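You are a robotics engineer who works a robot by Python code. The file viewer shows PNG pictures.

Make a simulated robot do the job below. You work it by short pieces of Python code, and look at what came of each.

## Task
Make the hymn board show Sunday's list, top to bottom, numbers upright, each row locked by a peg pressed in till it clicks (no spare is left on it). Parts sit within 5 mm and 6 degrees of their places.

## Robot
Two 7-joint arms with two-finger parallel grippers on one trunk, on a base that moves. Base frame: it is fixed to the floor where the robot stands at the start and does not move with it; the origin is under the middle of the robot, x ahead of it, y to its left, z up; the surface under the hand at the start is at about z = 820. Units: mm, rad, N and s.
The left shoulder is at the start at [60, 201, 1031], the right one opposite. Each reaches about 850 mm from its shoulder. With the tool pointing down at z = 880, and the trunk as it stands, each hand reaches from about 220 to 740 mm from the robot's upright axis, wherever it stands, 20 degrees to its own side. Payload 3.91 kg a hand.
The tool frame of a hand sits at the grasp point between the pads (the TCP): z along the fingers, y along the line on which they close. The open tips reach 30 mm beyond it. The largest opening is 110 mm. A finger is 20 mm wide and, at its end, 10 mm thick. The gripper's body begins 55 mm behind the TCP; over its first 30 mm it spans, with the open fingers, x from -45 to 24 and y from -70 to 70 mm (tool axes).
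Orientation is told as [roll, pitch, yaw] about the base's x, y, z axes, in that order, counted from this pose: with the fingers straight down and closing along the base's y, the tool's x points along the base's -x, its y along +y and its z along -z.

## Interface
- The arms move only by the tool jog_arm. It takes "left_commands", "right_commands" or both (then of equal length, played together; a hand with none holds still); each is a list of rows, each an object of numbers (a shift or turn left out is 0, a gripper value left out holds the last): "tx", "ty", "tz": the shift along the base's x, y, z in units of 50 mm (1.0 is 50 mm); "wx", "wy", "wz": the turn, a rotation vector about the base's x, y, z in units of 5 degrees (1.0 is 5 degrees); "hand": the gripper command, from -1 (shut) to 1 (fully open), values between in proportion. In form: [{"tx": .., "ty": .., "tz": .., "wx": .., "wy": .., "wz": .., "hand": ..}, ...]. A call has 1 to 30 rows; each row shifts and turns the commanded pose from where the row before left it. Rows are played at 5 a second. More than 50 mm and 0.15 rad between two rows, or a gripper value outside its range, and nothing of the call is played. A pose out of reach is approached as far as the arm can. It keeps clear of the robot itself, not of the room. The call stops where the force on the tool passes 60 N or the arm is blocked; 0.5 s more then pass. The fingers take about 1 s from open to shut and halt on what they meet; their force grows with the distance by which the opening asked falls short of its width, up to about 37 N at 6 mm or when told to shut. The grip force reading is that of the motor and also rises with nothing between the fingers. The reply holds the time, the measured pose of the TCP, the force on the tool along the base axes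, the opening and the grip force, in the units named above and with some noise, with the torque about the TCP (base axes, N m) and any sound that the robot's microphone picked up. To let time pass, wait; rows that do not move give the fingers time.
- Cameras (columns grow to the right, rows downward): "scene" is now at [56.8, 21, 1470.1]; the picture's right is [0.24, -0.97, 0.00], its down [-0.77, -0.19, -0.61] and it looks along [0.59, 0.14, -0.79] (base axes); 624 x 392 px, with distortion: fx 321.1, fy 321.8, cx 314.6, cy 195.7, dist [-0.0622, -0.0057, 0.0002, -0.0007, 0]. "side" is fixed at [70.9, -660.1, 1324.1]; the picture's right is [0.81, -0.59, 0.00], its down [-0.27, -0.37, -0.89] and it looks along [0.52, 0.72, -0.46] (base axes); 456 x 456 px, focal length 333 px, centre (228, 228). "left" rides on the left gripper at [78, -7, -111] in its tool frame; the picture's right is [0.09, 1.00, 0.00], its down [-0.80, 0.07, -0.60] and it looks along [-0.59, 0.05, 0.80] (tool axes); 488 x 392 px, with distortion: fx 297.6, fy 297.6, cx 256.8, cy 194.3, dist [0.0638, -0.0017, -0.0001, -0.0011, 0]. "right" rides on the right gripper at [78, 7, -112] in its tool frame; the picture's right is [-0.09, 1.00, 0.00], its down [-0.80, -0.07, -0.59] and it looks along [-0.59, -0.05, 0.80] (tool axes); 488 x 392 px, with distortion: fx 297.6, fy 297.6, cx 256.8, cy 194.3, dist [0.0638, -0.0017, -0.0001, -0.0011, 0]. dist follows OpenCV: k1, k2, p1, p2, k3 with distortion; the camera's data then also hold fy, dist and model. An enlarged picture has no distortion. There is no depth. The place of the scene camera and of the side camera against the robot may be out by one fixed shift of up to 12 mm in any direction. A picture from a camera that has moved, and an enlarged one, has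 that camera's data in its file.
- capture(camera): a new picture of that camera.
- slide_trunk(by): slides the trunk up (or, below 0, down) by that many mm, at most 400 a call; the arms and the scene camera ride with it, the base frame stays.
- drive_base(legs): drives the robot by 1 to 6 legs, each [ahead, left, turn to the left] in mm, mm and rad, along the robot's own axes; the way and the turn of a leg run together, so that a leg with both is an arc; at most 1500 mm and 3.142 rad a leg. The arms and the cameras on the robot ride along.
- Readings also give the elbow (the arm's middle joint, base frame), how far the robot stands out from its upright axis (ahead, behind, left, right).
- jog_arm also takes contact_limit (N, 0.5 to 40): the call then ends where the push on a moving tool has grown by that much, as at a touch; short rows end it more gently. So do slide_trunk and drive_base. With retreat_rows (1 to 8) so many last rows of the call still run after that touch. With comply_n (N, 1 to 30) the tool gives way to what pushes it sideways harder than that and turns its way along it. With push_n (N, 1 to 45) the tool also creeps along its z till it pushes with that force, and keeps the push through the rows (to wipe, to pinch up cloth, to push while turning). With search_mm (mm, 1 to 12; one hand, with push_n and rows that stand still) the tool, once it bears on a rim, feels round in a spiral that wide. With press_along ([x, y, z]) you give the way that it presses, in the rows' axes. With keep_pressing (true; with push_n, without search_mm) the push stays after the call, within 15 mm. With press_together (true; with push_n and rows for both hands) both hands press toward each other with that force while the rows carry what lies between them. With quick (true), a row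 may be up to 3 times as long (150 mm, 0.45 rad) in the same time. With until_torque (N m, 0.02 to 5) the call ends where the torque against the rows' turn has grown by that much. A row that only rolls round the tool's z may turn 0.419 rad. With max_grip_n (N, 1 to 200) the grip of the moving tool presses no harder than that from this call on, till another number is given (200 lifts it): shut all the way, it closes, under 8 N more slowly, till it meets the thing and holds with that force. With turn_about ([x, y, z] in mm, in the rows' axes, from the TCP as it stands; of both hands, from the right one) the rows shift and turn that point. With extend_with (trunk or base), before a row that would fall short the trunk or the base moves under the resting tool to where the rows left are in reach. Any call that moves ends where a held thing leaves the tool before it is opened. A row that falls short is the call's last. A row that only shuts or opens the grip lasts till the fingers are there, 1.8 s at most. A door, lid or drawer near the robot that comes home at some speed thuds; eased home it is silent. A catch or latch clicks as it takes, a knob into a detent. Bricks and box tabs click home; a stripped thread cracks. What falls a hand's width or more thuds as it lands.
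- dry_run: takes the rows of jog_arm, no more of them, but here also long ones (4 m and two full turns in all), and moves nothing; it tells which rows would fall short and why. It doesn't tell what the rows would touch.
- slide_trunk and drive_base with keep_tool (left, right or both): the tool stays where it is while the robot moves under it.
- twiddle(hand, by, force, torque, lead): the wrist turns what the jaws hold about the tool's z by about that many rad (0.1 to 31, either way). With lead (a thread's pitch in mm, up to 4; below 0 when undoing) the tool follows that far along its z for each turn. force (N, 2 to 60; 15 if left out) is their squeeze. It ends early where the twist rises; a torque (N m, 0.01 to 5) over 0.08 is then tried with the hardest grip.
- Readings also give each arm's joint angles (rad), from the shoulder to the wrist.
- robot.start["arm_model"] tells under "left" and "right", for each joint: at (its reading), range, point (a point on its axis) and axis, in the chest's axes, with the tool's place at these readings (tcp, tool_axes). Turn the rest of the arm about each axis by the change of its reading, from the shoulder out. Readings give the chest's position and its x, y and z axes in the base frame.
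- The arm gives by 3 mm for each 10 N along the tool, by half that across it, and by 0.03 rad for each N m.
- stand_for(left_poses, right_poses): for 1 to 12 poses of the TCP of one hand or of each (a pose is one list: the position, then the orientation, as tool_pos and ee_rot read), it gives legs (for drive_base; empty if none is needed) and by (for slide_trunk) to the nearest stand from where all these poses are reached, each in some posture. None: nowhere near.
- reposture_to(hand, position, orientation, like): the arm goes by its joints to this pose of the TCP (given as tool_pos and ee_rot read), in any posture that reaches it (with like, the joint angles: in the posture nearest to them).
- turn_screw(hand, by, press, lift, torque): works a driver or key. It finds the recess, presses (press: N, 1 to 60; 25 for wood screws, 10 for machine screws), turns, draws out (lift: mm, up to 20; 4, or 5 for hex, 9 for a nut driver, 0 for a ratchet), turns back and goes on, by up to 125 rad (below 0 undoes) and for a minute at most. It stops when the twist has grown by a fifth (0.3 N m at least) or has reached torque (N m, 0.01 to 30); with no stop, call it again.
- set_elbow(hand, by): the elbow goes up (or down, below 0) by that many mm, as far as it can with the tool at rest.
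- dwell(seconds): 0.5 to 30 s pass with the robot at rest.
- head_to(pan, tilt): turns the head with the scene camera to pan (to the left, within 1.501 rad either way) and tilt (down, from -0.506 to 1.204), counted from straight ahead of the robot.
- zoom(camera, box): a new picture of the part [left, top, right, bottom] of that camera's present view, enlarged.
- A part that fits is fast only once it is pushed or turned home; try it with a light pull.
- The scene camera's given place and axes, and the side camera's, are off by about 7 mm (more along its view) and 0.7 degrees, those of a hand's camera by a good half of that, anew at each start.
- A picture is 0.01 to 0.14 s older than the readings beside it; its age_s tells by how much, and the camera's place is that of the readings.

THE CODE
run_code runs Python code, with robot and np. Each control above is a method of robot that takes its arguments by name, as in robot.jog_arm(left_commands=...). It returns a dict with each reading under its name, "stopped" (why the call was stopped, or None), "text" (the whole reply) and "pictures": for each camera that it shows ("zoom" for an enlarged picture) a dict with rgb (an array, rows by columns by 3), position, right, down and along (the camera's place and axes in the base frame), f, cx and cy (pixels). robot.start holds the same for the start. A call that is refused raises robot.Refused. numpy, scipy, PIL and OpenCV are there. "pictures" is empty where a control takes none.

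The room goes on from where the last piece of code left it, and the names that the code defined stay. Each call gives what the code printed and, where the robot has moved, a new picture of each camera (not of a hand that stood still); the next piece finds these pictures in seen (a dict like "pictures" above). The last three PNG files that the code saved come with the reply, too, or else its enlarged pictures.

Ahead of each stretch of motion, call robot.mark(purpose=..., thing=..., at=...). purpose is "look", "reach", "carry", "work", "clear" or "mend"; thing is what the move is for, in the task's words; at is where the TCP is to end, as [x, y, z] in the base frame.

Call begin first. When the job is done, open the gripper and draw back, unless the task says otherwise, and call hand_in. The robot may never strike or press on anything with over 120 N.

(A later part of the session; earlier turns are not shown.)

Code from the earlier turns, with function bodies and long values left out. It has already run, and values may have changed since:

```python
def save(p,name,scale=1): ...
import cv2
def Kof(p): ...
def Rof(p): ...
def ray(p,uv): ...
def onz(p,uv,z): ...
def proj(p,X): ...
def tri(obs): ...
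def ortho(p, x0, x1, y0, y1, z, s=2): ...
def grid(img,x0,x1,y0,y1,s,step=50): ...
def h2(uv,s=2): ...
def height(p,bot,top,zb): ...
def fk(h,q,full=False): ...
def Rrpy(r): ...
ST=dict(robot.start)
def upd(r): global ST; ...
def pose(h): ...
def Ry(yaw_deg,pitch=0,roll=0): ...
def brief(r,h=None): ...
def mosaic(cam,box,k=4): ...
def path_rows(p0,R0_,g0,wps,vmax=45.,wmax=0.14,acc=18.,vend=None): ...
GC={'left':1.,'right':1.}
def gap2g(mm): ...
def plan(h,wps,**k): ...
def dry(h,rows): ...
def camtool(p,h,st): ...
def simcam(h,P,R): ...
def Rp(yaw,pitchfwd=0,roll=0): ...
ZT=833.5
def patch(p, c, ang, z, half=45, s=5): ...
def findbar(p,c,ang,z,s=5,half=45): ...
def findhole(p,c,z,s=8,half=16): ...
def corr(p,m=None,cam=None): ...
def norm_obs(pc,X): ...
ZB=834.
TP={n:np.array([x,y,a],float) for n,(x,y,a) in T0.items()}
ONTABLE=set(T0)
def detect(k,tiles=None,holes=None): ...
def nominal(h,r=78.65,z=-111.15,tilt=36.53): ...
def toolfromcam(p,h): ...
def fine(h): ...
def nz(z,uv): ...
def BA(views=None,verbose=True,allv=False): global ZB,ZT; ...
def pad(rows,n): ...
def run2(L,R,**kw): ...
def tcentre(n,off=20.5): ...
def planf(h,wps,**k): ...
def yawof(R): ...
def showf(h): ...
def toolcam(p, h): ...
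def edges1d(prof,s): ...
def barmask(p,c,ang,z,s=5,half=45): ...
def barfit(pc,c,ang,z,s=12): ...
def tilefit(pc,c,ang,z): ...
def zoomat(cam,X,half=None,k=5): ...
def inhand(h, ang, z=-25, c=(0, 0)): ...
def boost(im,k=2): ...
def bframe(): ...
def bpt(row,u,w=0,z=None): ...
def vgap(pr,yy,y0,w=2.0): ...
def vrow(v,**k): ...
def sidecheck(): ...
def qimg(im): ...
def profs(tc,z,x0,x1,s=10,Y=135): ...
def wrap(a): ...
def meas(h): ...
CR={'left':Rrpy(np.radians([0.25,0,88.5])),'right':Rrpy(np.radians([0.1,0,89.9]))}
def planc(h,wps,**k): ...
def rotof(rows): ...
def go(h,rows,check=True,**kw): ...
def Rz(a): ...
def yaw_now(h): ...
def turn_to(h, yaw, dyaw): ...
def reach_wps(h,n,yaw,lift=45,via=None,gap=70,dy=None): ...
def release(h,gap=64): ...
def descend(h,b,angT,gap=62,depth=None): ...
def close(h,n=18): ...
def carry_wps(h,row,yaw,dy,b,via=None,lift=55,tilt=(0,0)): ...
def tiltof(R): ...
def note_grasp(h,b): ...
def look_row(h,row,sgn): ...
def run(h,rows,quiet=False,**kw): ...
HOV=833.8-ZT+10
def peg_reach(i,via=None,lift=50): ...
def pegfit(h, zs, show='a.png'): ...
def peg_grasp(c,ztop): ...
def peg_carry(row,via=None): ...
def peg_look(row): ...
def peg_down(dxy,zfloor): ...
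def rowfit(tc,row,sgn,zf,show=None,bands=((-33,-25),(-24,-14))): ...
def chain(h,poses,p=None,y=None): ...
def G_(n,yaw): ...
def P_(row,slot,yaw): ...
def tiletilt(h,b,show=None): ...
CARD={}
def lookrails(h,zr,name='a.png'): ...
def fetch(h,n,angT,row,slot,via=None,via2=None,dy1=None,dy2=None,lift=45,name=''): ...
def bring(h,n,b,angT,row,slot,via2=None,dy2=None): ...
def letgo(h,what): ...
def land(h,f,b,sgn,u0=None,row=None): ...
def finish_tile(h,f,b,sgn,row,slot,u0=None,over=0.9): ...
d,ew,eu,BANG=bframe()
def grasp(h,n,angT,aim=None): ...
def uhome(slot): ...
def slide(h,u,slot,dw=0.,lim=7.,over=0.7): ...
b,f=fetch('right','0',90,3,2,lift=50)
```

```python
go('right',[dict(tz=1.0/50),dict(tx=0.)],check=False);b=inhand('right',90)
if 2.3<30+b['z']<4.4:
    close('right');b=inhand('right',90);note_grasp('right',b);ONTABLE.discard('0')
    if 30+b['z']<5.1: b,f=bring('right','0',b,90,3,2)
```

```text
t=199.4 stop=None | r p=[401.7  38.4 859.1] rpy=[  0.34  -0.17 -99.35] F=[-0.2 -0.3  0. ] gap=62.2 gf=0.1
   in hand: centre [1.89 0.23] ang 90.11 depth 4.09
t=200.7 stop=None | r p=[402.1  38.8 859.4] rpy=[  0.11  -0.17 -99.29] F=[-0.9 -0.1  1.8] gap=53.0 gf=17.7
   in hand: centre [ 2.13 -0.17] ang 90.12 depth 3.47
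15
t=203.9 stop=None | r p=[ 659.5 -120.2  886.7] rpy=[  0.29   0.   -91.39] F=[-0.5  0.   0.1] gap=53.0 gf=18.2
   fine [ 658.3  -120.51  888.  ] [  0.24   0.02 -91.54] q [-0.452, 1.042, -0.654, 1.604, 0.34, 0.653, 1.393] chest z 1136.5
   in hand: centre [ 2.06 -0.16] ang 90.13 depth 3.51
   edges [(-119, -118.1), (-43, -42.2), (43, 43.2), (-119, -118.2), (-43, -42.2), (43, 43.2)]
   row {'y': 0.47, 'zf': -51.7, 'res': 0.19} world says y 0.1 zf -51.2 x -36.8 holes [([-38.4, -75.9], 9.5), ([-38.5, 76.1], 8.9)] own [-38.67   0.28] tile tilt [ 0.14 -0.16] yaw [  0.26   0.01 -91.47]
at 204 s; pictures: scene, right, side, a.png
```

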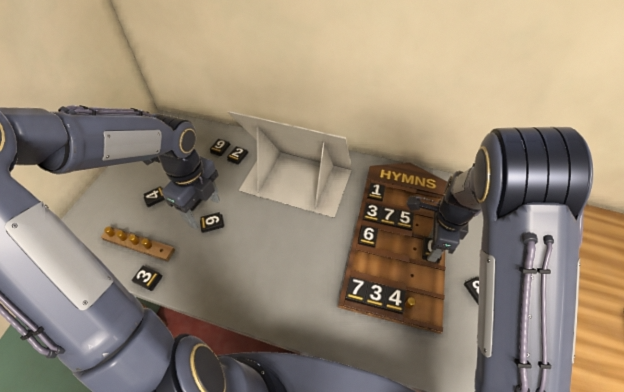

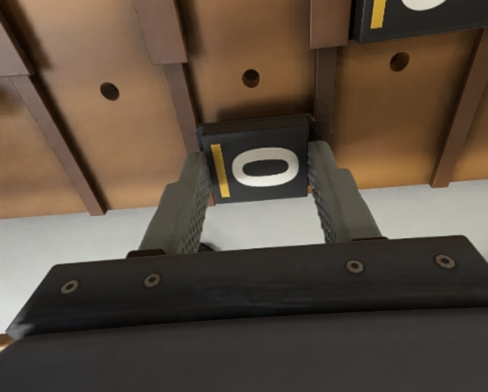

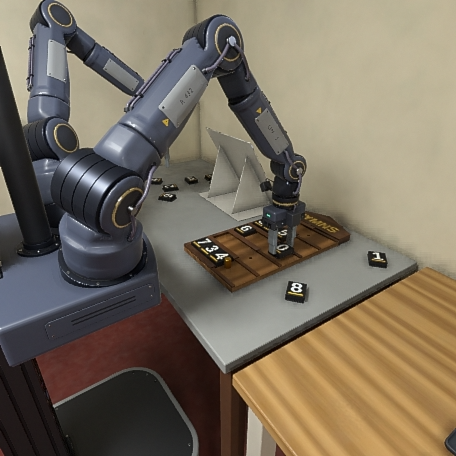

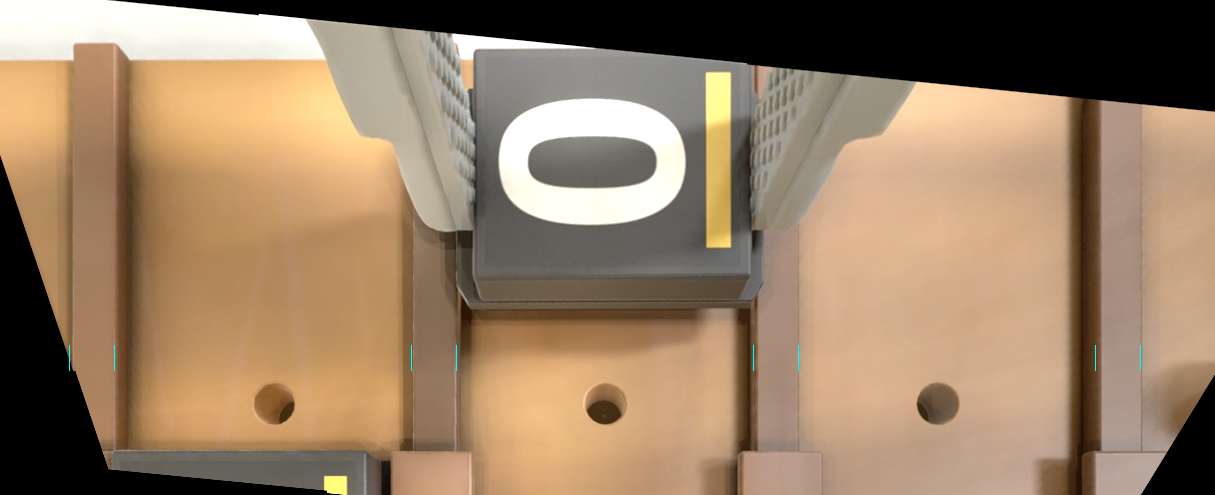

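```python
f['x']=-38.5;f['y']=0.35
u1=finish_tile('right',f,b,-1,3,2,over=0.9)
import shutil;shutil.copy('a.png','b.png')
if abs(u1-uhome(2))<3:
    letgo('right','number tile 0 in the third row')
    b,f=fetch('right','8',90,3,3,lift=50)
```

```text
t=205.4 stop=stopped in row 4 (right hand): the force on the tool changed by as much as was asked; the commanded pose now lies on the row's line, as far along as the tool got | r p=[ 658.4 -106.5  882.5] rpy=[  0.17   0.   -91.39] F=[0.6 0.7 0.3] gap=53.0 gf=17.7
   landed: dz -5.3 of -11.2, u -27.6, lateral -0.7 of 0.4
Traceback (most recent call last):
  File "code75", line 3, in <module>
    u1=finish_tile('right',f,b,-1,3,2,over=0.9)
  File "code67", line 20, in finish_tile
    if abs(e)>2.8: raise RuntimeError('landed at a wrong height')
                   ^^^^^^^^^^^^^^^^^^^^^^^^^^^^^^^^^^^^^^^^^^^^^^
RuntimeError: landed at a wrong height
at 205 s; pictures: scene, right, side
```

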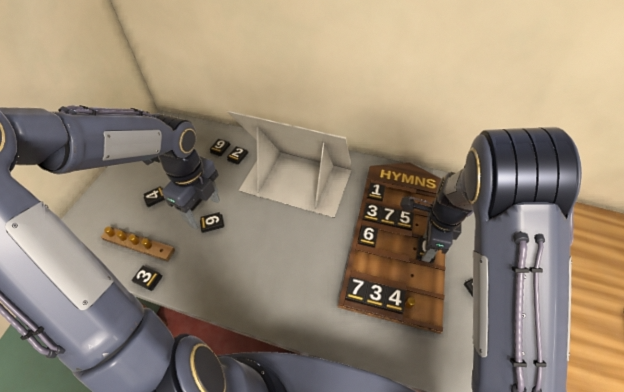

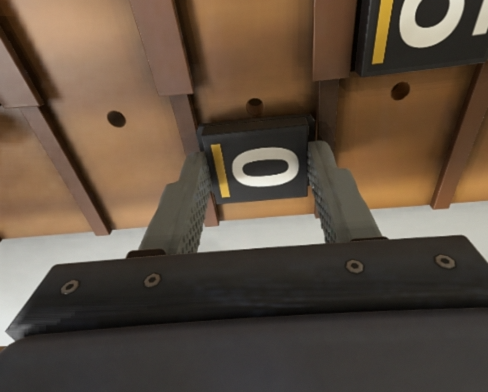

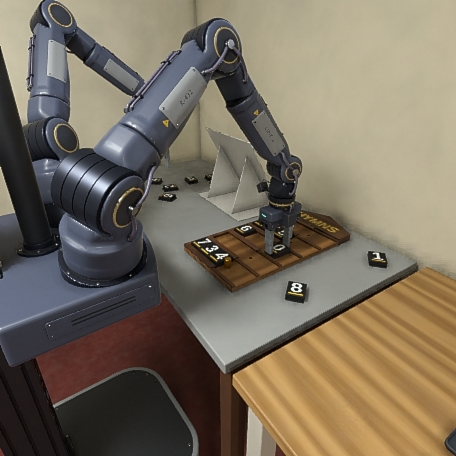

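```python
f=look_row('right',3,-1)
```

```text
edges [(-119, -117.9), (-43, -41.8), (43, 44.0), (-119, -118.1), (-43, -41.8), (43, 44.0)]
   row {'y': 1.16, 'zf': -45.59, 'res': 0.1} world says y 0.8 zf -46.0 x -23.8 holes [([-25.4, -75.2], 9.5), ([-25.6, 76.7], 8.9)] own None tile tilt [ 0.15 -0.08] yaw [  0.18   0.02 -91.47]
at 205 s; pictures: a.png
```

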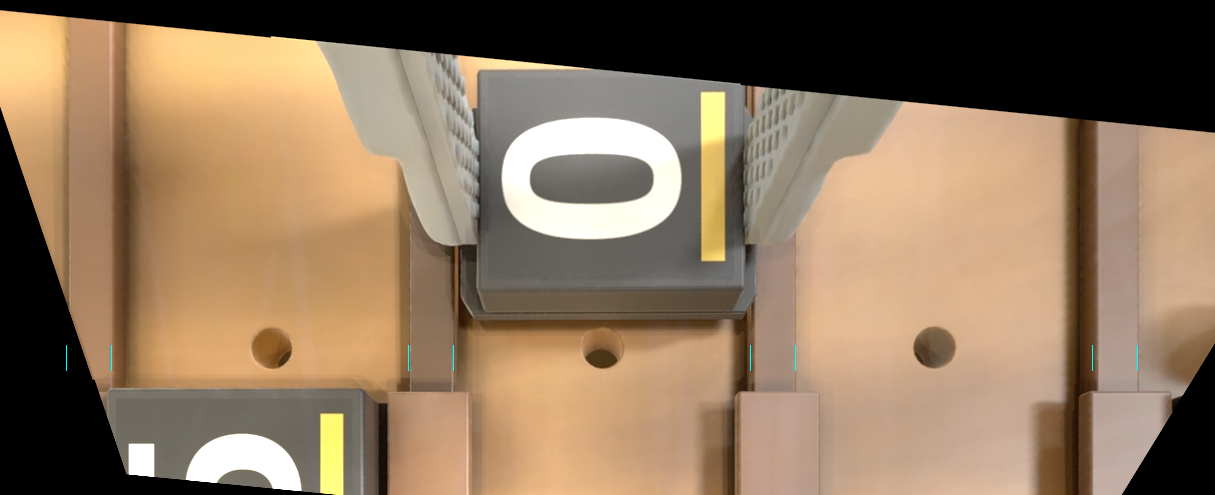

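```python
def land(h,f,b,sgn,u0=None,row=None,first=True):
    d,ew,eu,BANG=bframe();M=Rz(yaw_now(h))
    e=f['y']-b['centre'][1];gap=(b['z']-14)-f['zf']
    u0=-sgn*(f['x']-b['centre'][0]) if u0 is None else u0
    for k in range(3):
        if not(first and k==0 and gap>7.8) and abs(e)<0.6: break
        lat=(M@np.array([0,e*0.9,0]))[:2];dz=max(-0.2 if gap<5.6 else 0.2,gap-6.8);du=6 if dz>1 else 1.5
        p0,_=meas(h);go(h,[vrow(np.r_[eu*du*.4+lat*.5,-dz*.4]),vrow(np.r_[eu*du*.6+lat*.5,-dz*.6]),dict(tx=0.)],check=False,quiet=True);p1,_=meas(h)
        m=mosaic(h,[0,20,488,200],3);g=rowfit(toolcam(m,h),row,sgn,b['z']-14-gap+dz) if row>1 else row1fit(toolcam(m,h),sgn,b['z']-14-gap+dz);print('   again',g)
        if abs((b['z']-14-g['zf'])-(gap-dz))>2.5: raise RuntimeError('row fit')
        e=g['y']-b['centre'][1];gap=(b['z']-14)-g['zf'];u0+=(p1-p0)[:2]@eu
    lat=(M@np.array([0,e*0.8,0]))[:2];du=max(3,-17-u0)
    rows=[vrow(np.r_[eu*du*.15+lat*.7,-gap*.12]),vrow(np.r_[eu*du*.27+lat*.3,-gap*.26]),vrow(np.r_[eu*du*.26,-gap*.24]),vrow(np.r_[eu*du*.17,-gap*.15]),vrow(np.r_[eu*du*.1,-gap*.1])]+[vrow(np.r_[eu*0.8,-0.7])]*5
    p0,_=meas(h);r=go(h,rows,check=False,contact_limit=2.0);p1,_=meas(h)
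    u=u0+(p1-p0)[:2]@eu;print('   landed: dz %.1f of %.1f, u %.1f, lateral %.1f of %.1f'%((p1-p0)[2],-gap,u,(p1-p0)[:2]@ew,lat@ew))
    return u,(p1-p0)[2]+gap
robot.mark(purpose='mend',thing='number tile 0 into the third row',at=bpt(3,81,0,ZB+40).tolist())
f['x']=-25.5
u,e=land('right',f,b,-1,row=3)
if abs(e)<2.6:
    robot.mark(purpose='carry',thing='number tile 0 into row 3',at=bpt(3,81,0,ZB+40).tolist())
    slide('right',u,2,over=0.9)
    m=mosaic('right',[130,0,400,245],2.5);im,back=patch(toolcam(m,'right'),(0,0),0,b['z'],(60,85),4);save(boost(im,1.4),'a.png')
```

```text
edges [(-119, -119.2), (-43, -43.1), (43, 42.7), (-119, -119.3), (-43, -43.1), (43, 42.7)]
   again {'y': -0.2, 'zf': -45.55, 'res': 0.16}
t=208.6 stop=stopped in row 10 (right hand): the force on the tool changed by as much as was asked; the commanded pose now lies on the row's line, as far along as the tool got | r p=[660.3 -95.6 875.9] rpy=[  0.17   0.   -91.39] F=[ 0.2 -0.9  0.2] gap=53.0 gf=17.4
   landed: dz -5.3 of -5.1, u -16.2, lateral -1.2 of -0.0
t=213.2 stop=None | r p=[663.5  -0.5 875.9] rpy=[  0.23  -0.17 -91.62] F=[-0.1 -3.1 -0.6] gap=53.0 gf=17.7
   slid to u 79.4 (home 80.8), lateral 0.6 dz -0.3 tilt [ 0.   -0.19]
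at 213 s; pictures: scene, right, side, a.png
```

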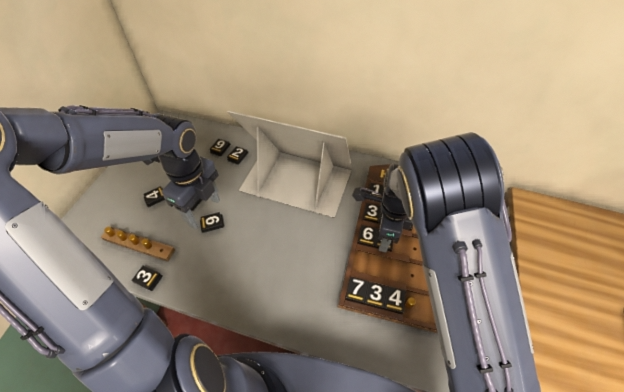

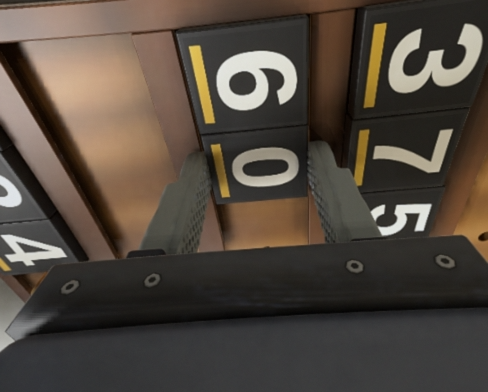

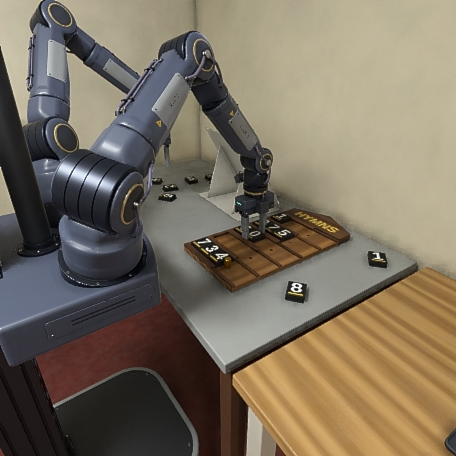

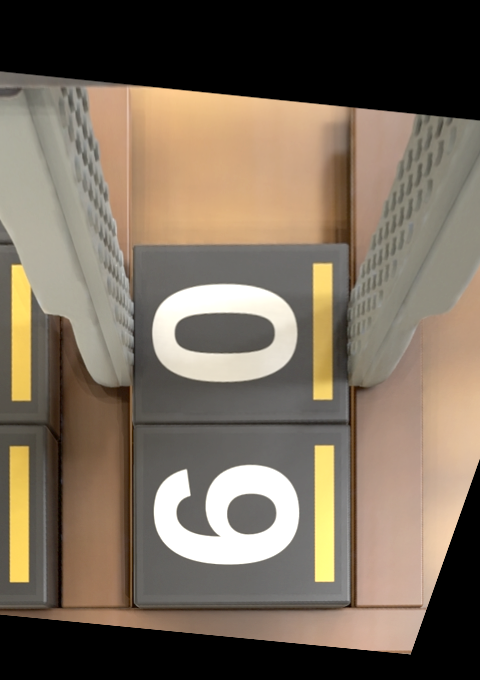

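```python
letgo('right','number tile 0 in the third row')
b,f=fetch('right','8',90,3,3,lift=50)
```

```text
t=216.6 stop=None | r p=[ 587.2 -250.1  873.8] rpy=[  0.11   0.17 -53.74] F=[ 0.  -1.2  0. ] gap=70.2 gf=0.2
   fine [ 586.08 -251.28  873.99] [  0.05   0.19 -53.74] q [-0.073, 0.822, -0.506, 1.827, 0.068, 0.461, 0.602] chest z 1136.4
   in hand: centre [-0.21  2.  ] ang 90.13 depth -9.16
   implied ZT 834.7
t=217.5 stop=None | r p=[ 588.9 -248.7  862.2] rpy=[  0.4   -0.06 -53.63] F=[-0.4  1.5  0.5] gap=62.1 gf=0.0
   in hand: centre [-0.91 -0.7 ] ang 90.25 depth 2.57
t=219.1 stop=None | r p=[ 588.2 -248.4  860.9] rpy=[  0.23   0.17 -53.4 ] F=[-0.3 -1.   1.9] gap=53.3 gf=16.4
   in hand: centre [-0.81 -0.05] ang 89.74 depth 3.20
13
t=222.1 stop=None | r p=[ 660.7 -117.2  888.5] rpy=[  0.06  -0.23 -91.67] F=[-0.4  0.4 -0.6] gap=53.3 gf=16.6
   fine [ 658.61 -117.58  887.03] [  0.21  -0.08 -91.65] q [-0.459, 1.047, -0.656, 1.599, 0.34, 0.658, 1.403] chest z 1136.4
   in hand: centre [-0.8  -0.05] ang 89.75 depth 3.19
   edges [(-119, -118.2), (-43, -42.4), (43, 43.0), (-119, -118.2), (-43, -42.3), (43, 43.0)]
   row {'y': 0.25, 'zf': -52.09, 'res': 0.06} world says y -0.6 zf -51.7 x -33.8 holes [([-35.3, -76.2], 9.5), ([-35.7, 75.9], 8.9)] own [-36.67   0.03] tile tilt [-0.3   0.11] yaw [  0.14  -0.15 -91.66]
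at 222 s; pictures: scene, right, side, a.png
```

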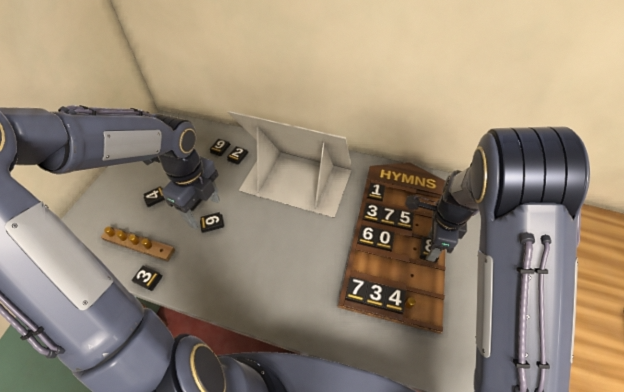

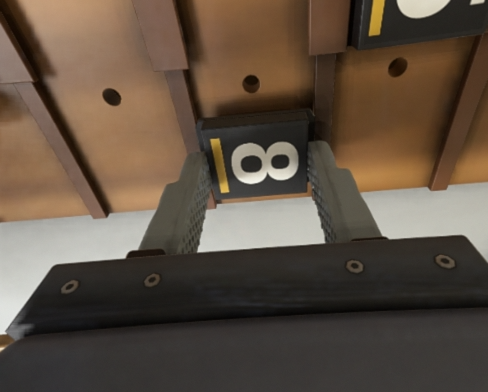

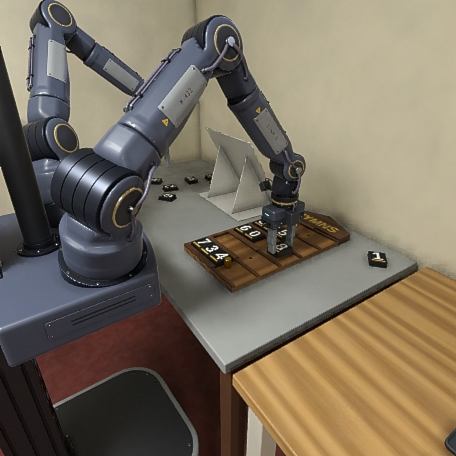

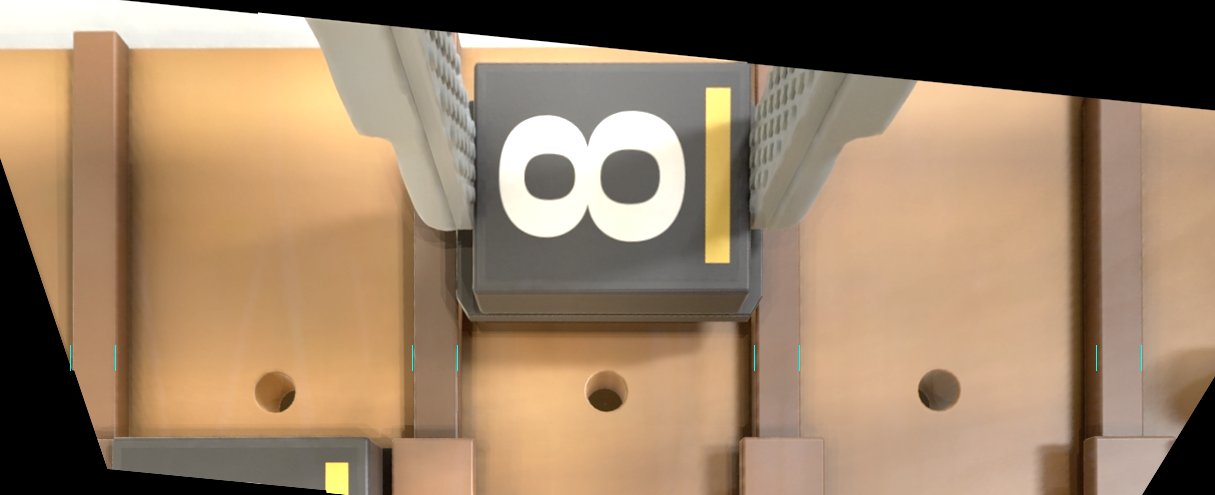

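```python
f['x']=-35.6;f['y']+=0.5
finish_tile('right',f,b,-1,3,3,over=0.6)
```

```text
edges [(-119, -119.3), (-43, -43.1), (43, 42.8), (-119, -119.3), (-43, -43.1), (43, 42.8)]
   again {'y': -0.11, 'zf': -47.13, 'res': 0.06}
t=225.7 stop=stopped in row 9 (right hand): the force on the tool changed by as much as was asked; the commanded pose now lies on the row's line, as far along as the tool got | r p=[659.9 -98.8 877. ] rpy=[  0.06  -0.11 -91.67] F=[ 0.5 -0.6  1.5] gap=53.3 gf=16.9
   landed: dz -6.1 of -6.3, u -16.4, lateral -0.6 of -0.1
t=228.6 stop=None | r p=[660.8 -47.9 877.8] rpy=[  0.17  -0.4  -91.62] F=[-0.2 -1.7  0.3] gap=53.3 gf=16.7
   slid to u 34.3 (home 35.8), lateral -0.3 dz 1.1 tilt [-0.48  0.09]
at 229 s; pictures: scene, right, side, a.png
```

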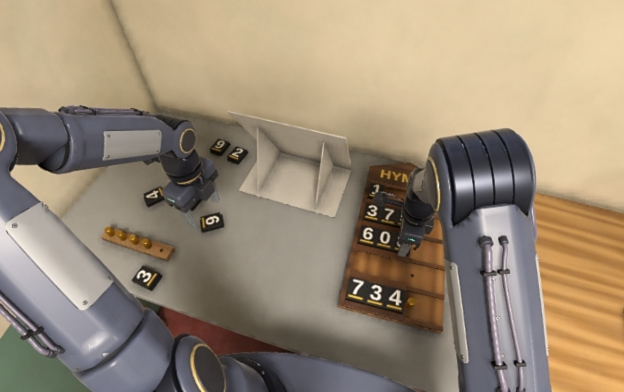

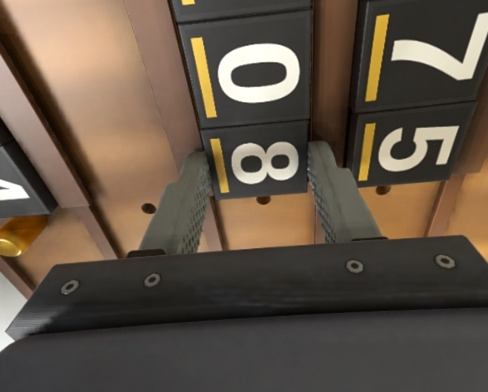

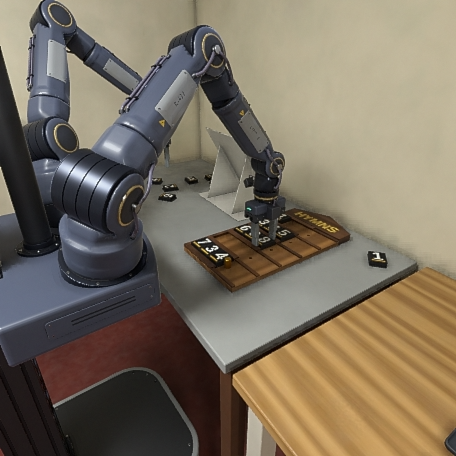

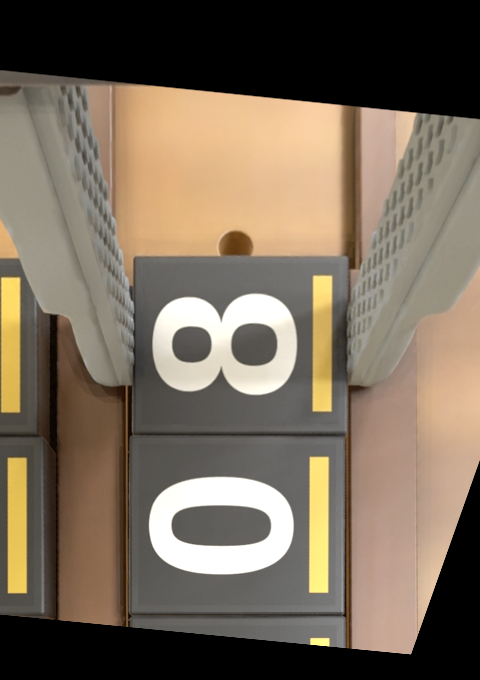

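```python
robot.mark(purpose='clear',thing='number tile 8 in the third row',at=[560,-370,1000]);release('right')
p0,_=meas('right')
go('right',planc('right',[dict(p=p0+[0,0,55],r=35,g=GC['right']),dict(p=[560,-370,1000],R=Ry(-52.6),g=gap2g(70))]))
print(robot.stand_for(left_poses=[[876,497,859,0,0,np.radians(-102)]])['text'])
z=robot.zoom(camera='side',box=[0,200,200,400])['pictures']['zoom'];z['cam']='side';save(z,'a.png',2)
c_=corr(z);im=cv2.resize(z['rgb'],None,fx=2,fy=2)
for zz_ in(860,880,900):
    for xx_ in(0,100,200,270):
        u=proj(c_,[xx_,58-212,zz_])*2;cv2.drawMarker(im,(int(u[0]),int(u[1])),(0,255,255),cv2.MARKER_CROSS,8,1)
save(im,'a.png')
```

```text
t=233.1 stop=None | r p=[ 561.2 -370.8 1000.1] rpy=[  0.23   0.06 -52.77] F=[ 1.1 -0.5 -0.5] gap=68.9 gf=0.0
legs: [[225.0, 0.0, 0.0]]
by: 0.0
at 233 s; pictures: scene, right, side, a.png
```

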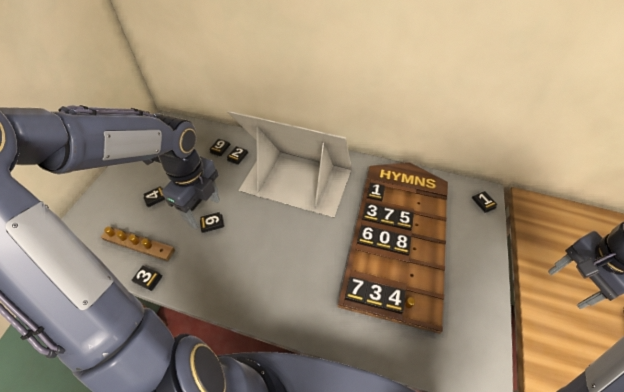

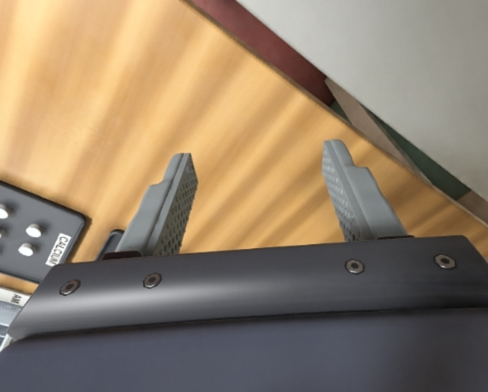

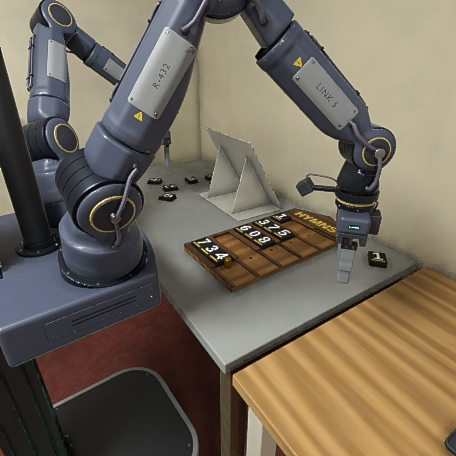

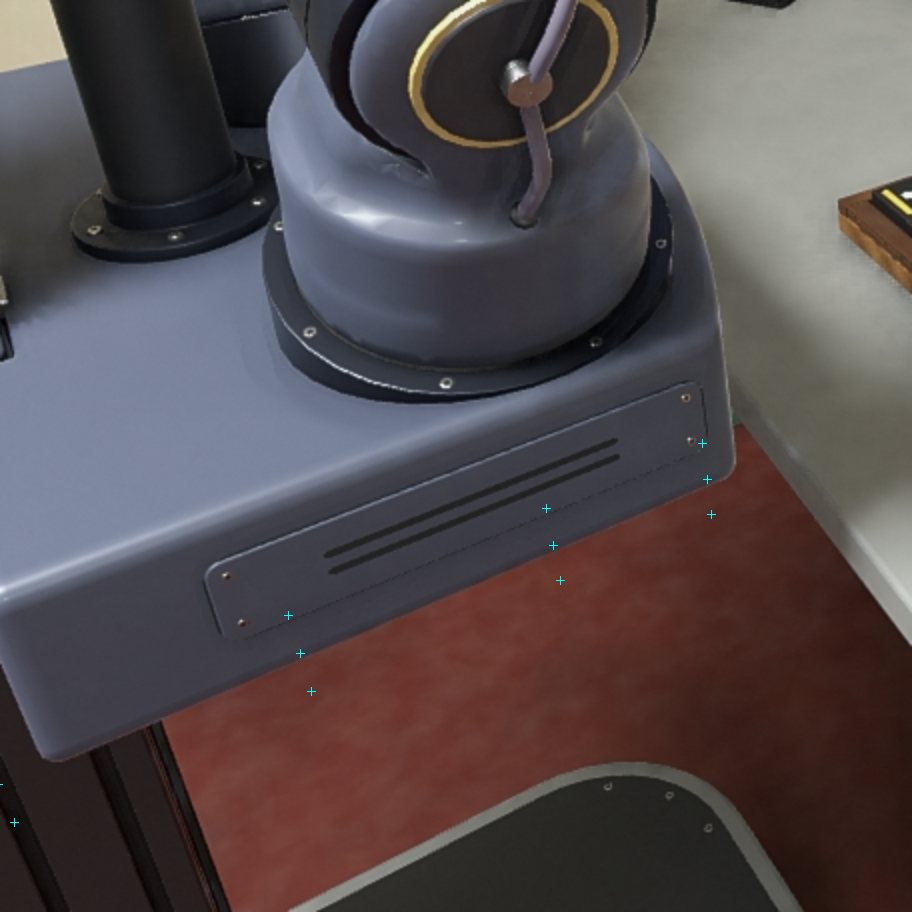

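```python
robot.mark(purpose='reach',thing='number tile 2 for row 4',at=[*tcentre('2b'),ZT+25])
h0=ST['robot x, y, heading'][2]
r=upd(robot.drive_base(legs=[[112,225,0]]));brief(r);print(r['robot x, y, heading'],r['chest position'],r['chest axes'],r['left_elbow'],r['left_joint angles'])
for h in('left','right'): print(yawof(CR[h]),yawof(meas(h)[1]))
```

```text
t=235.2 stop=None | l p=[676.2 631.9 999.1] rpy=[  -0.11   -0.06 -102.27] F=[ 0.3 -0.4  0.3] gap=68.8 gf=0.0 | r p=[ 674.  -159.4  998.5] rpy=[  0.11   0.06 -53.06] F=[-0.2 -0.2 -0.6] gap=68.9 gf=0.0
[257.2, 273.9, -0.013] [264.3, 272.3, 1136.7] [[1.0, -0.0087, -0.0019], [0.0087, 1.0, -0.0003], [0.0019, 0.0003, 1.0]] [430.3, 653.3, 1398.1] [0.653, 0.408, 0.375, 1.852, -0.63, 0.895, -1.689]
[   0.    0. -102.] [  -0.16   -0.03 -102.19]
[  0.    0.  -52.6] [  0.11   0.13 -53.09]
at 235 s; pictures: scene, right, left, side
```

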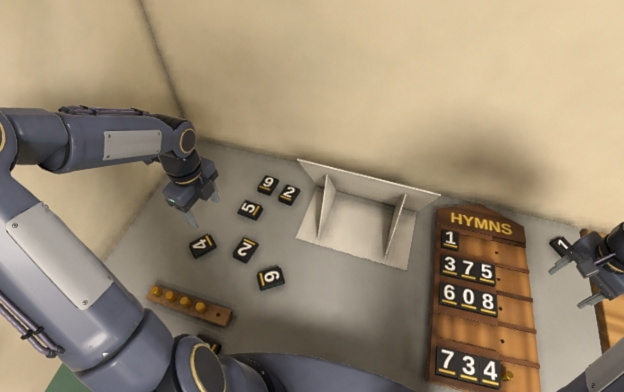

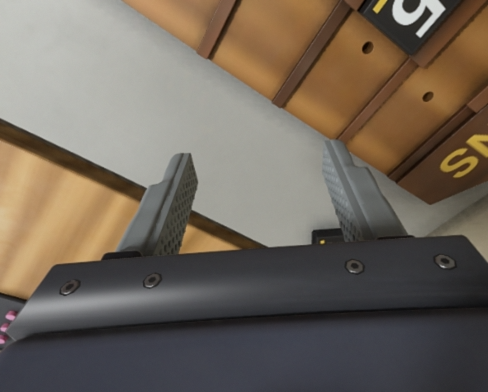

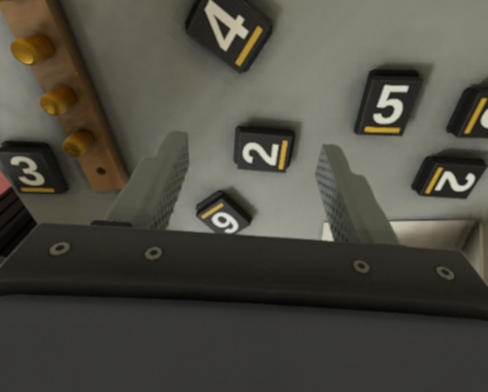

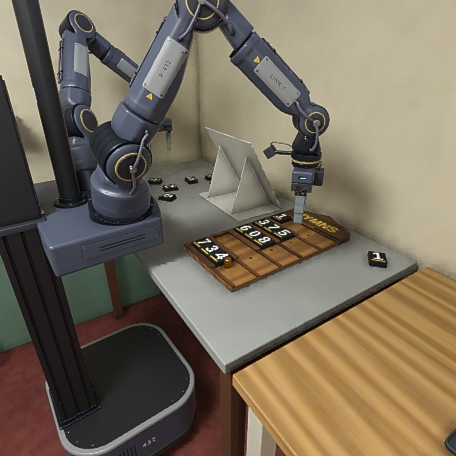

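```python
TR,TL,BR=[CARD[k][0] for k in('tr','tl','br')];BL=BR+(TL-TR)
uu,vv=np.meshgrid(np.linspace(0,1,31),np.linspace(0,1,31));uu=uu.ravel()[:,None];vv=vv.ravel()[:,None]
CPTS=(TR*(1-uu)+TL*uu)*(1-vv)+(BR*(1-uu)+BL*uu)*vv
def segd(P,a,b):
    t=np.clip((P-a)@(b-a)/((b-a)@(b-a)),0,1);return np.linalg.norm(P-a-t[:,None]*(b-a),axis=1).min()
def boxd(P,p,R,lo,hi):
    q=(P-p)@R;return np.linalg.norm(np.maximum(0,np.maximum(np.array(lo)-q,q-np.array(hi))),axis=1).min()
def clearance(h,shift=(0,0,0),eshift=0.5):
    p,R=pose(h);p=p+shift;e=np.array(ST[h+'_elbow'])+eshift*np.array(shift);w=p-205*R[:,2]
    return dict(forearm=round(segd(CPTS,e,w)-46),wrist=round(segd(CPTS,w,p-110*R[:,2])-46),body=round(boxd(CPTS,p,R,(-45,-70,-125),(24,70,-55))),cam=round(boxd(CPTS,p,R,(40,-30,-160),(112,30,-95))))
for h in('left','right'): CR[h]=Rz(-0.3)@CR[h]
n='2b';yaw=wrap(TP[n][2]-90)
c=tcentre(n);hv=np.r_[c,ZT+30+HOV]
rows=planc('left',[dict(p=[862,535,935],R=Ry(yaw),r=40,g=gap2g(70)),dict(p=hv+[0,0,22],r=12,v=25),dict(p=hv,v=15)])+[dict(tx=0.)]
r=go('left',rows);showf('left');print(ST['left_elbow'],clearance('left'),clearance('left',(0,0,-15)),clearance('left',(0,0,45)))
b=inhand('left',90,z=-40)
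```

```text
t=238.0 stop=None | l p=[876.6 495.8 873.9] rpy=[   0.06    0.11 -101.7 ] F=[0.  0.6 0.3] gap=68.8 gf=0.0
   fine [876.12 496.93 874.1 ] [  -0.02    0.18 -101.65] q [0.229, 1.138, 0.291, 1.107, -0.744, 1.012, -1.436] chest z 1135.3
[622.6, 583.4, 1247.5] {'forearm': 47, 'wrist': 27, 'body': 22, 'cam': 110} {'forearm': 44, 'wrist': 24, 'body': 21, 'cam': 109} {'forearm': 64, 'wrist': 37, 'body': 25, 'cam': 113}
   in hand: centre [0.08 0.53] ang 89.81 depth -9.93
at 238 s; pictures: scene, left, side, 853_zoom.png
```

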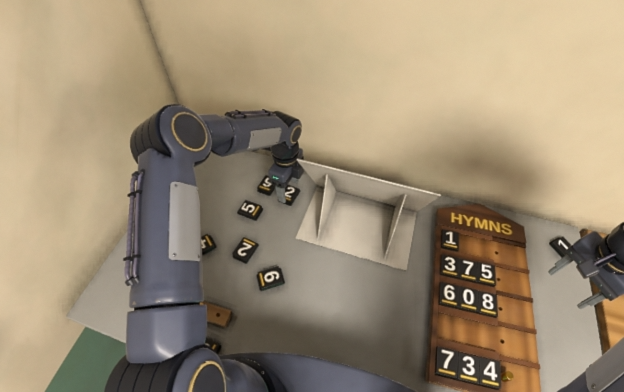

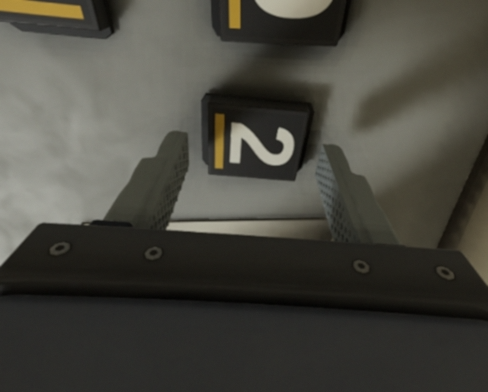

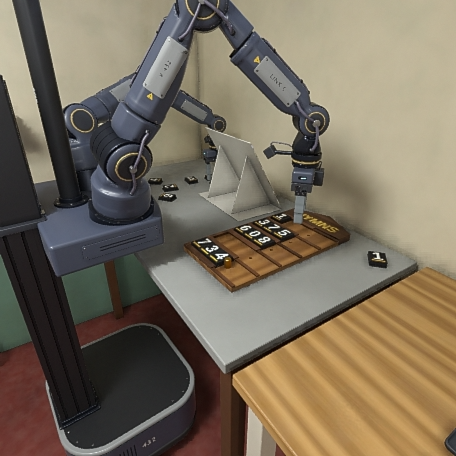

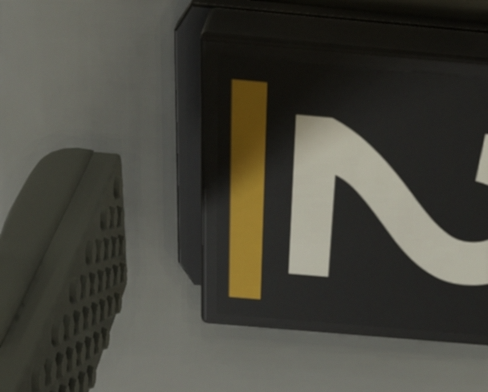

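```python
b=grasp('left','2b',90)
robot.mark(purpose='carry',thing='number tile 2 into row 4',at=bpt(4,126,0,ZB+40).tolist())
p0,_=meas('left')
rows=planc('left',[dict(p=p0+[0,3,42],r=20,v=25),dict(p=[850,540,925],r=35),dict(p=[650,520,930],r=70),dict(p=[590,330,930],R=Ry(-92))])
r=go('left',rows);print(clearance('left'))
if not r['stopped']:
    r=upd(robot.drive_base(legs=[[20,-220,0]]));brief(r);print(r['robot x, y, heading'],r['chest position'],r['left_elbow'])
    for h in('left','right'): print(yawof(CR[h]),yawof(meas(h)[1]))
    b=inhand('left',90)
```

```text
in hand: centre [0.08 0.52] ang 89.81 depth -9.94
   implied ZT 834.1
t=239.6 stop=None | l p=[877.5 496.1 862.3] rpy=[  -0.34    0.11 -101.59] F=[-0.6  0.8 -0.8] gap=62.1 gf=0.1
   in hand: centre [0.05 0.06] ang 89.84 depth 3.05
t=240.6 stop=None | l p=[877.6 496.  862.5] rpy=[  -0.34    0.11 -101.99] F=[-0.3  0.3  2.3] gap=53.2 gf=16.9
   in hand: centre [-0.34  0.07] ang 90.29 depth 2.86
t=244.4 stop=None | l p=[588.6 331.8 927.2] rpy=[ -0.06   0.   -92.02] F=[ 0.6 -0.4 -1. ] gap=53.2 gf=16.2
{'forearm': 145, 'wrist': 139, 'body': 117, 'cam': 157}
t=246.4 stop=None | l p=[606.9 109.  928.7] rpy=[ -0.06   0.06 -92.36] F=[ 0.1 -0.2 -0.8] gap=53.2 gf=16.6 | r p=[ 688.3 -382.4  999.1] rpy=[  0.23   0.17 -53.23] F=[ 0.1  0.8 -1. ] gap=68.9 gf=0.0
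[277.5, 48.8, -0.012] [282.0, 49.8, 1137.0] [560.4, 278.6, 1392.2]
[  0.   0. -92.] [ -0.05   0.09 -92.31]
[  0.    0.  -52.9] [  0.17   0.2  -53.36]
   in hand: centre [-0.39  0.07] ang 90.29 depth 2.89
at 246 s; pictures: scene, right, left, side, 859_zoom.png, 861_zoom.png, 870_zoom.png
```

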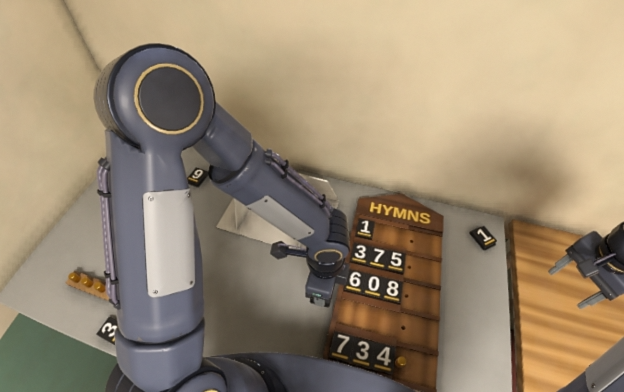

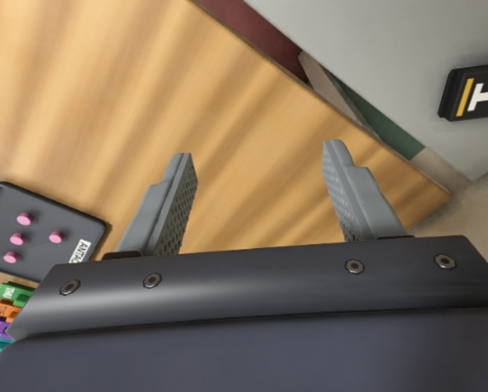

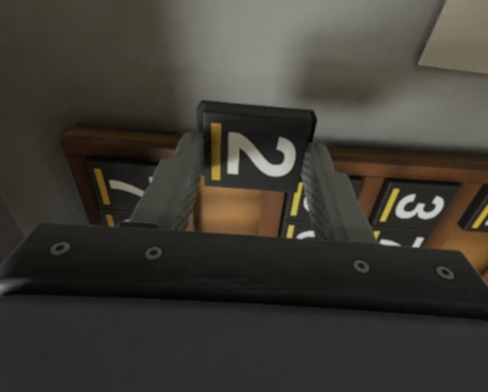

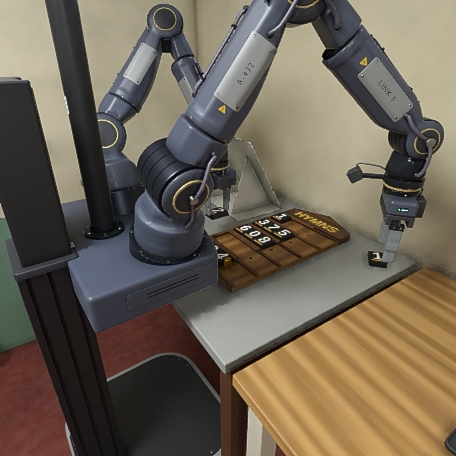

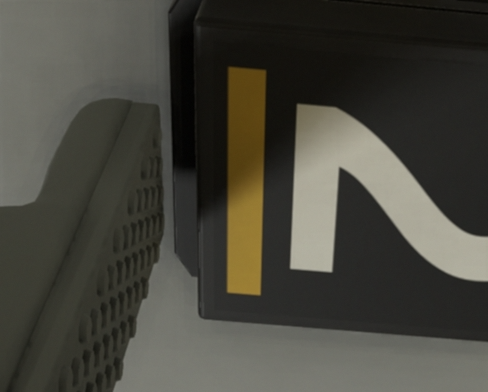

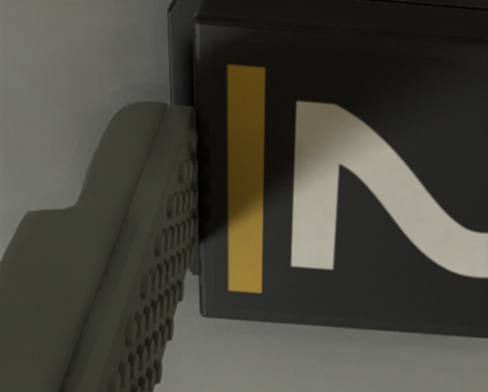

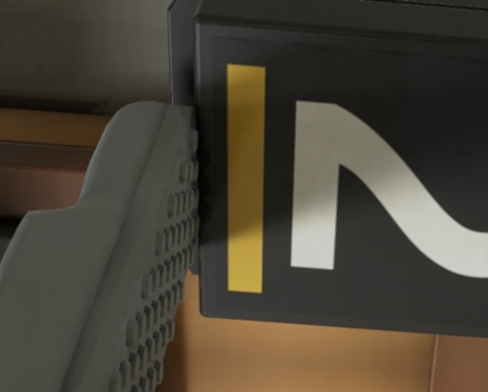

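```python
CR['left']=Rz(-0.3)@CR['left'];CR['right']=Rz(-0.3)@CR['right']
yaw=BANG-90-0.2
wps=carry_wps('left',4,yaw,yaw-yaw_now('left'),b,lift=0)[1:]
r=go('left',planc('left',wps)+[dict(tx=0.)]);showf('left');b=inhand('left',90);f=look_row('left',4,-1)
```

```text
t=249.4 stop=None | l p=[ 581.3 -116.2  885.8] rpy=[  0.    -0.17 -91.85] F=[-0.1 -0.7 -0.3] gap=53.2 gf=16.2
   fine [ 582.24 -116.64  887.47] [ -0.    -0.16 -91.82] q [-0.696, 1.203, 0.309, 1.662, -0.805, 0.754, -0.017] chest z 1137.0
   in hand: centre [-0.36  0.06] ang 90.27 depth 2.80
   edges [(-119, -116.4), (-43, -41.1), (43, 44.5), (-119, -116.3), (-43, -40.8), (43, 44.5), (119, 120.2)]
   row {'y': 1.8, 'zf': -51.05, 'res': 0.17} world says y 1.2 zf -50.5 x -34.8 holes [([-36.4, 77.3], 9.0)] own [-36.86   1.55] tile tilt [-0.3  -0.34] yaw [ -0.    -0.17 -91.83]
at 249 s; pictures: scene, left, side, a.png
```

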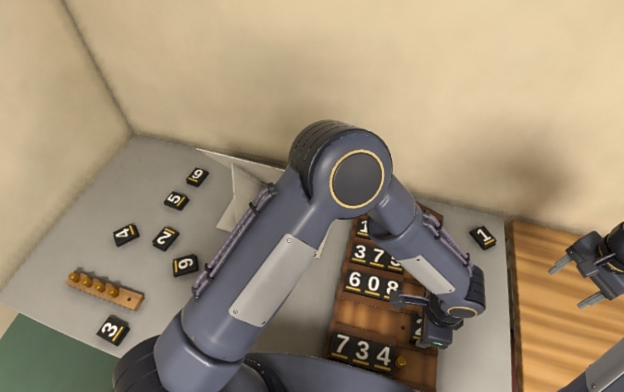

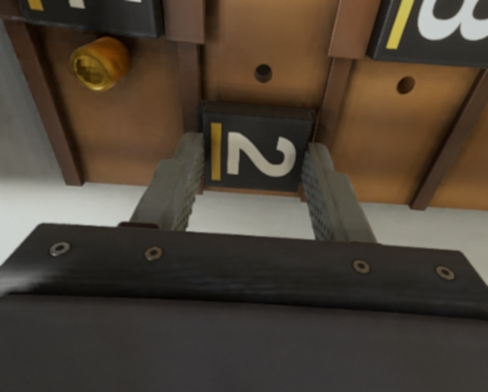

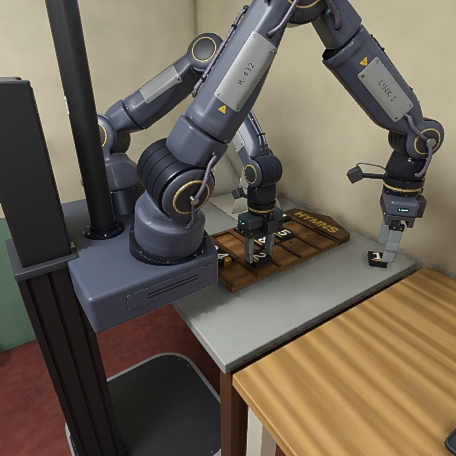

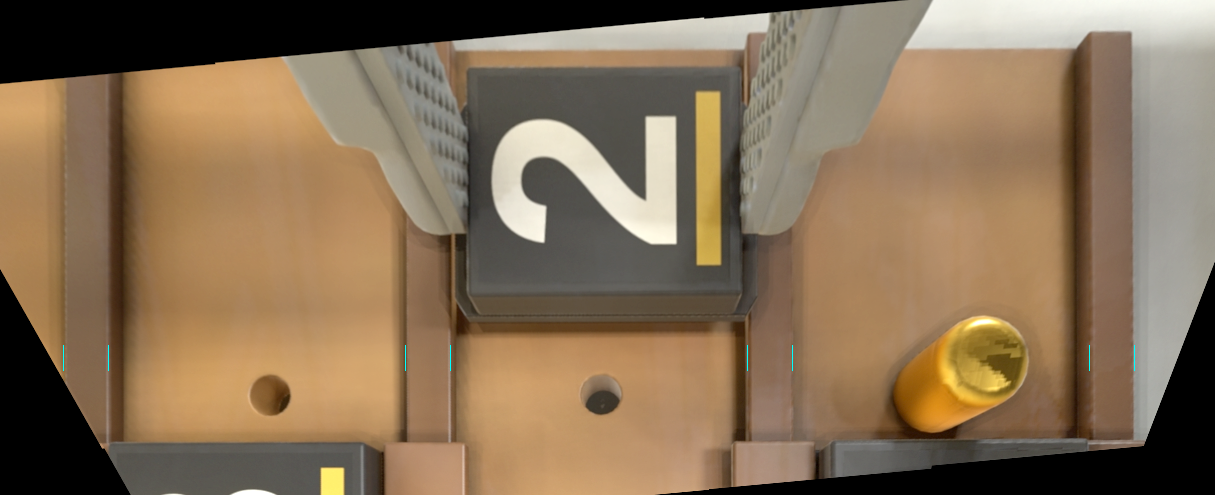

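```python
f['x']=-36.6;f['y']=1.6
finish_tile('left',f,b,-1,4,1,over=0.6)
```

```text
edges [(-43, -42.4), (43, 42.8), (-119, -118.3), (43, 43.0), (119, 118.7)]
   again {'y': 0.22, 'zf': -48.39, 'res': 0.2}
t=252.7 stop=stopped in row 8 (left hand): the force on the tool changed by as much as was asked; the commanded pose now lies on the row's line, as far along as the tool got | l p=[583.6 -95.3 876.8] rpy=[  0.    -0.06 -91.85] F=[-0.7 -0.3  0.6] gap=53.2 gf=16.6
   landed: dz -7.0 of -7.2, u -16.3, lateral -0.9 of 0.1
t=259.0 stop=None | l p=[587.7  45.8 878.7] rpy=[ -0.11  -0.17 -91.85] F=[-0.6 -2.7  1.5] gap=53.2 gf=16.6
   slid to u 125.0 (home 125.8), lateral 0.8 dz 0.7 tilt [-0.28 -0.24]
at 259 s; pictures: scene, left, side, a.png
```

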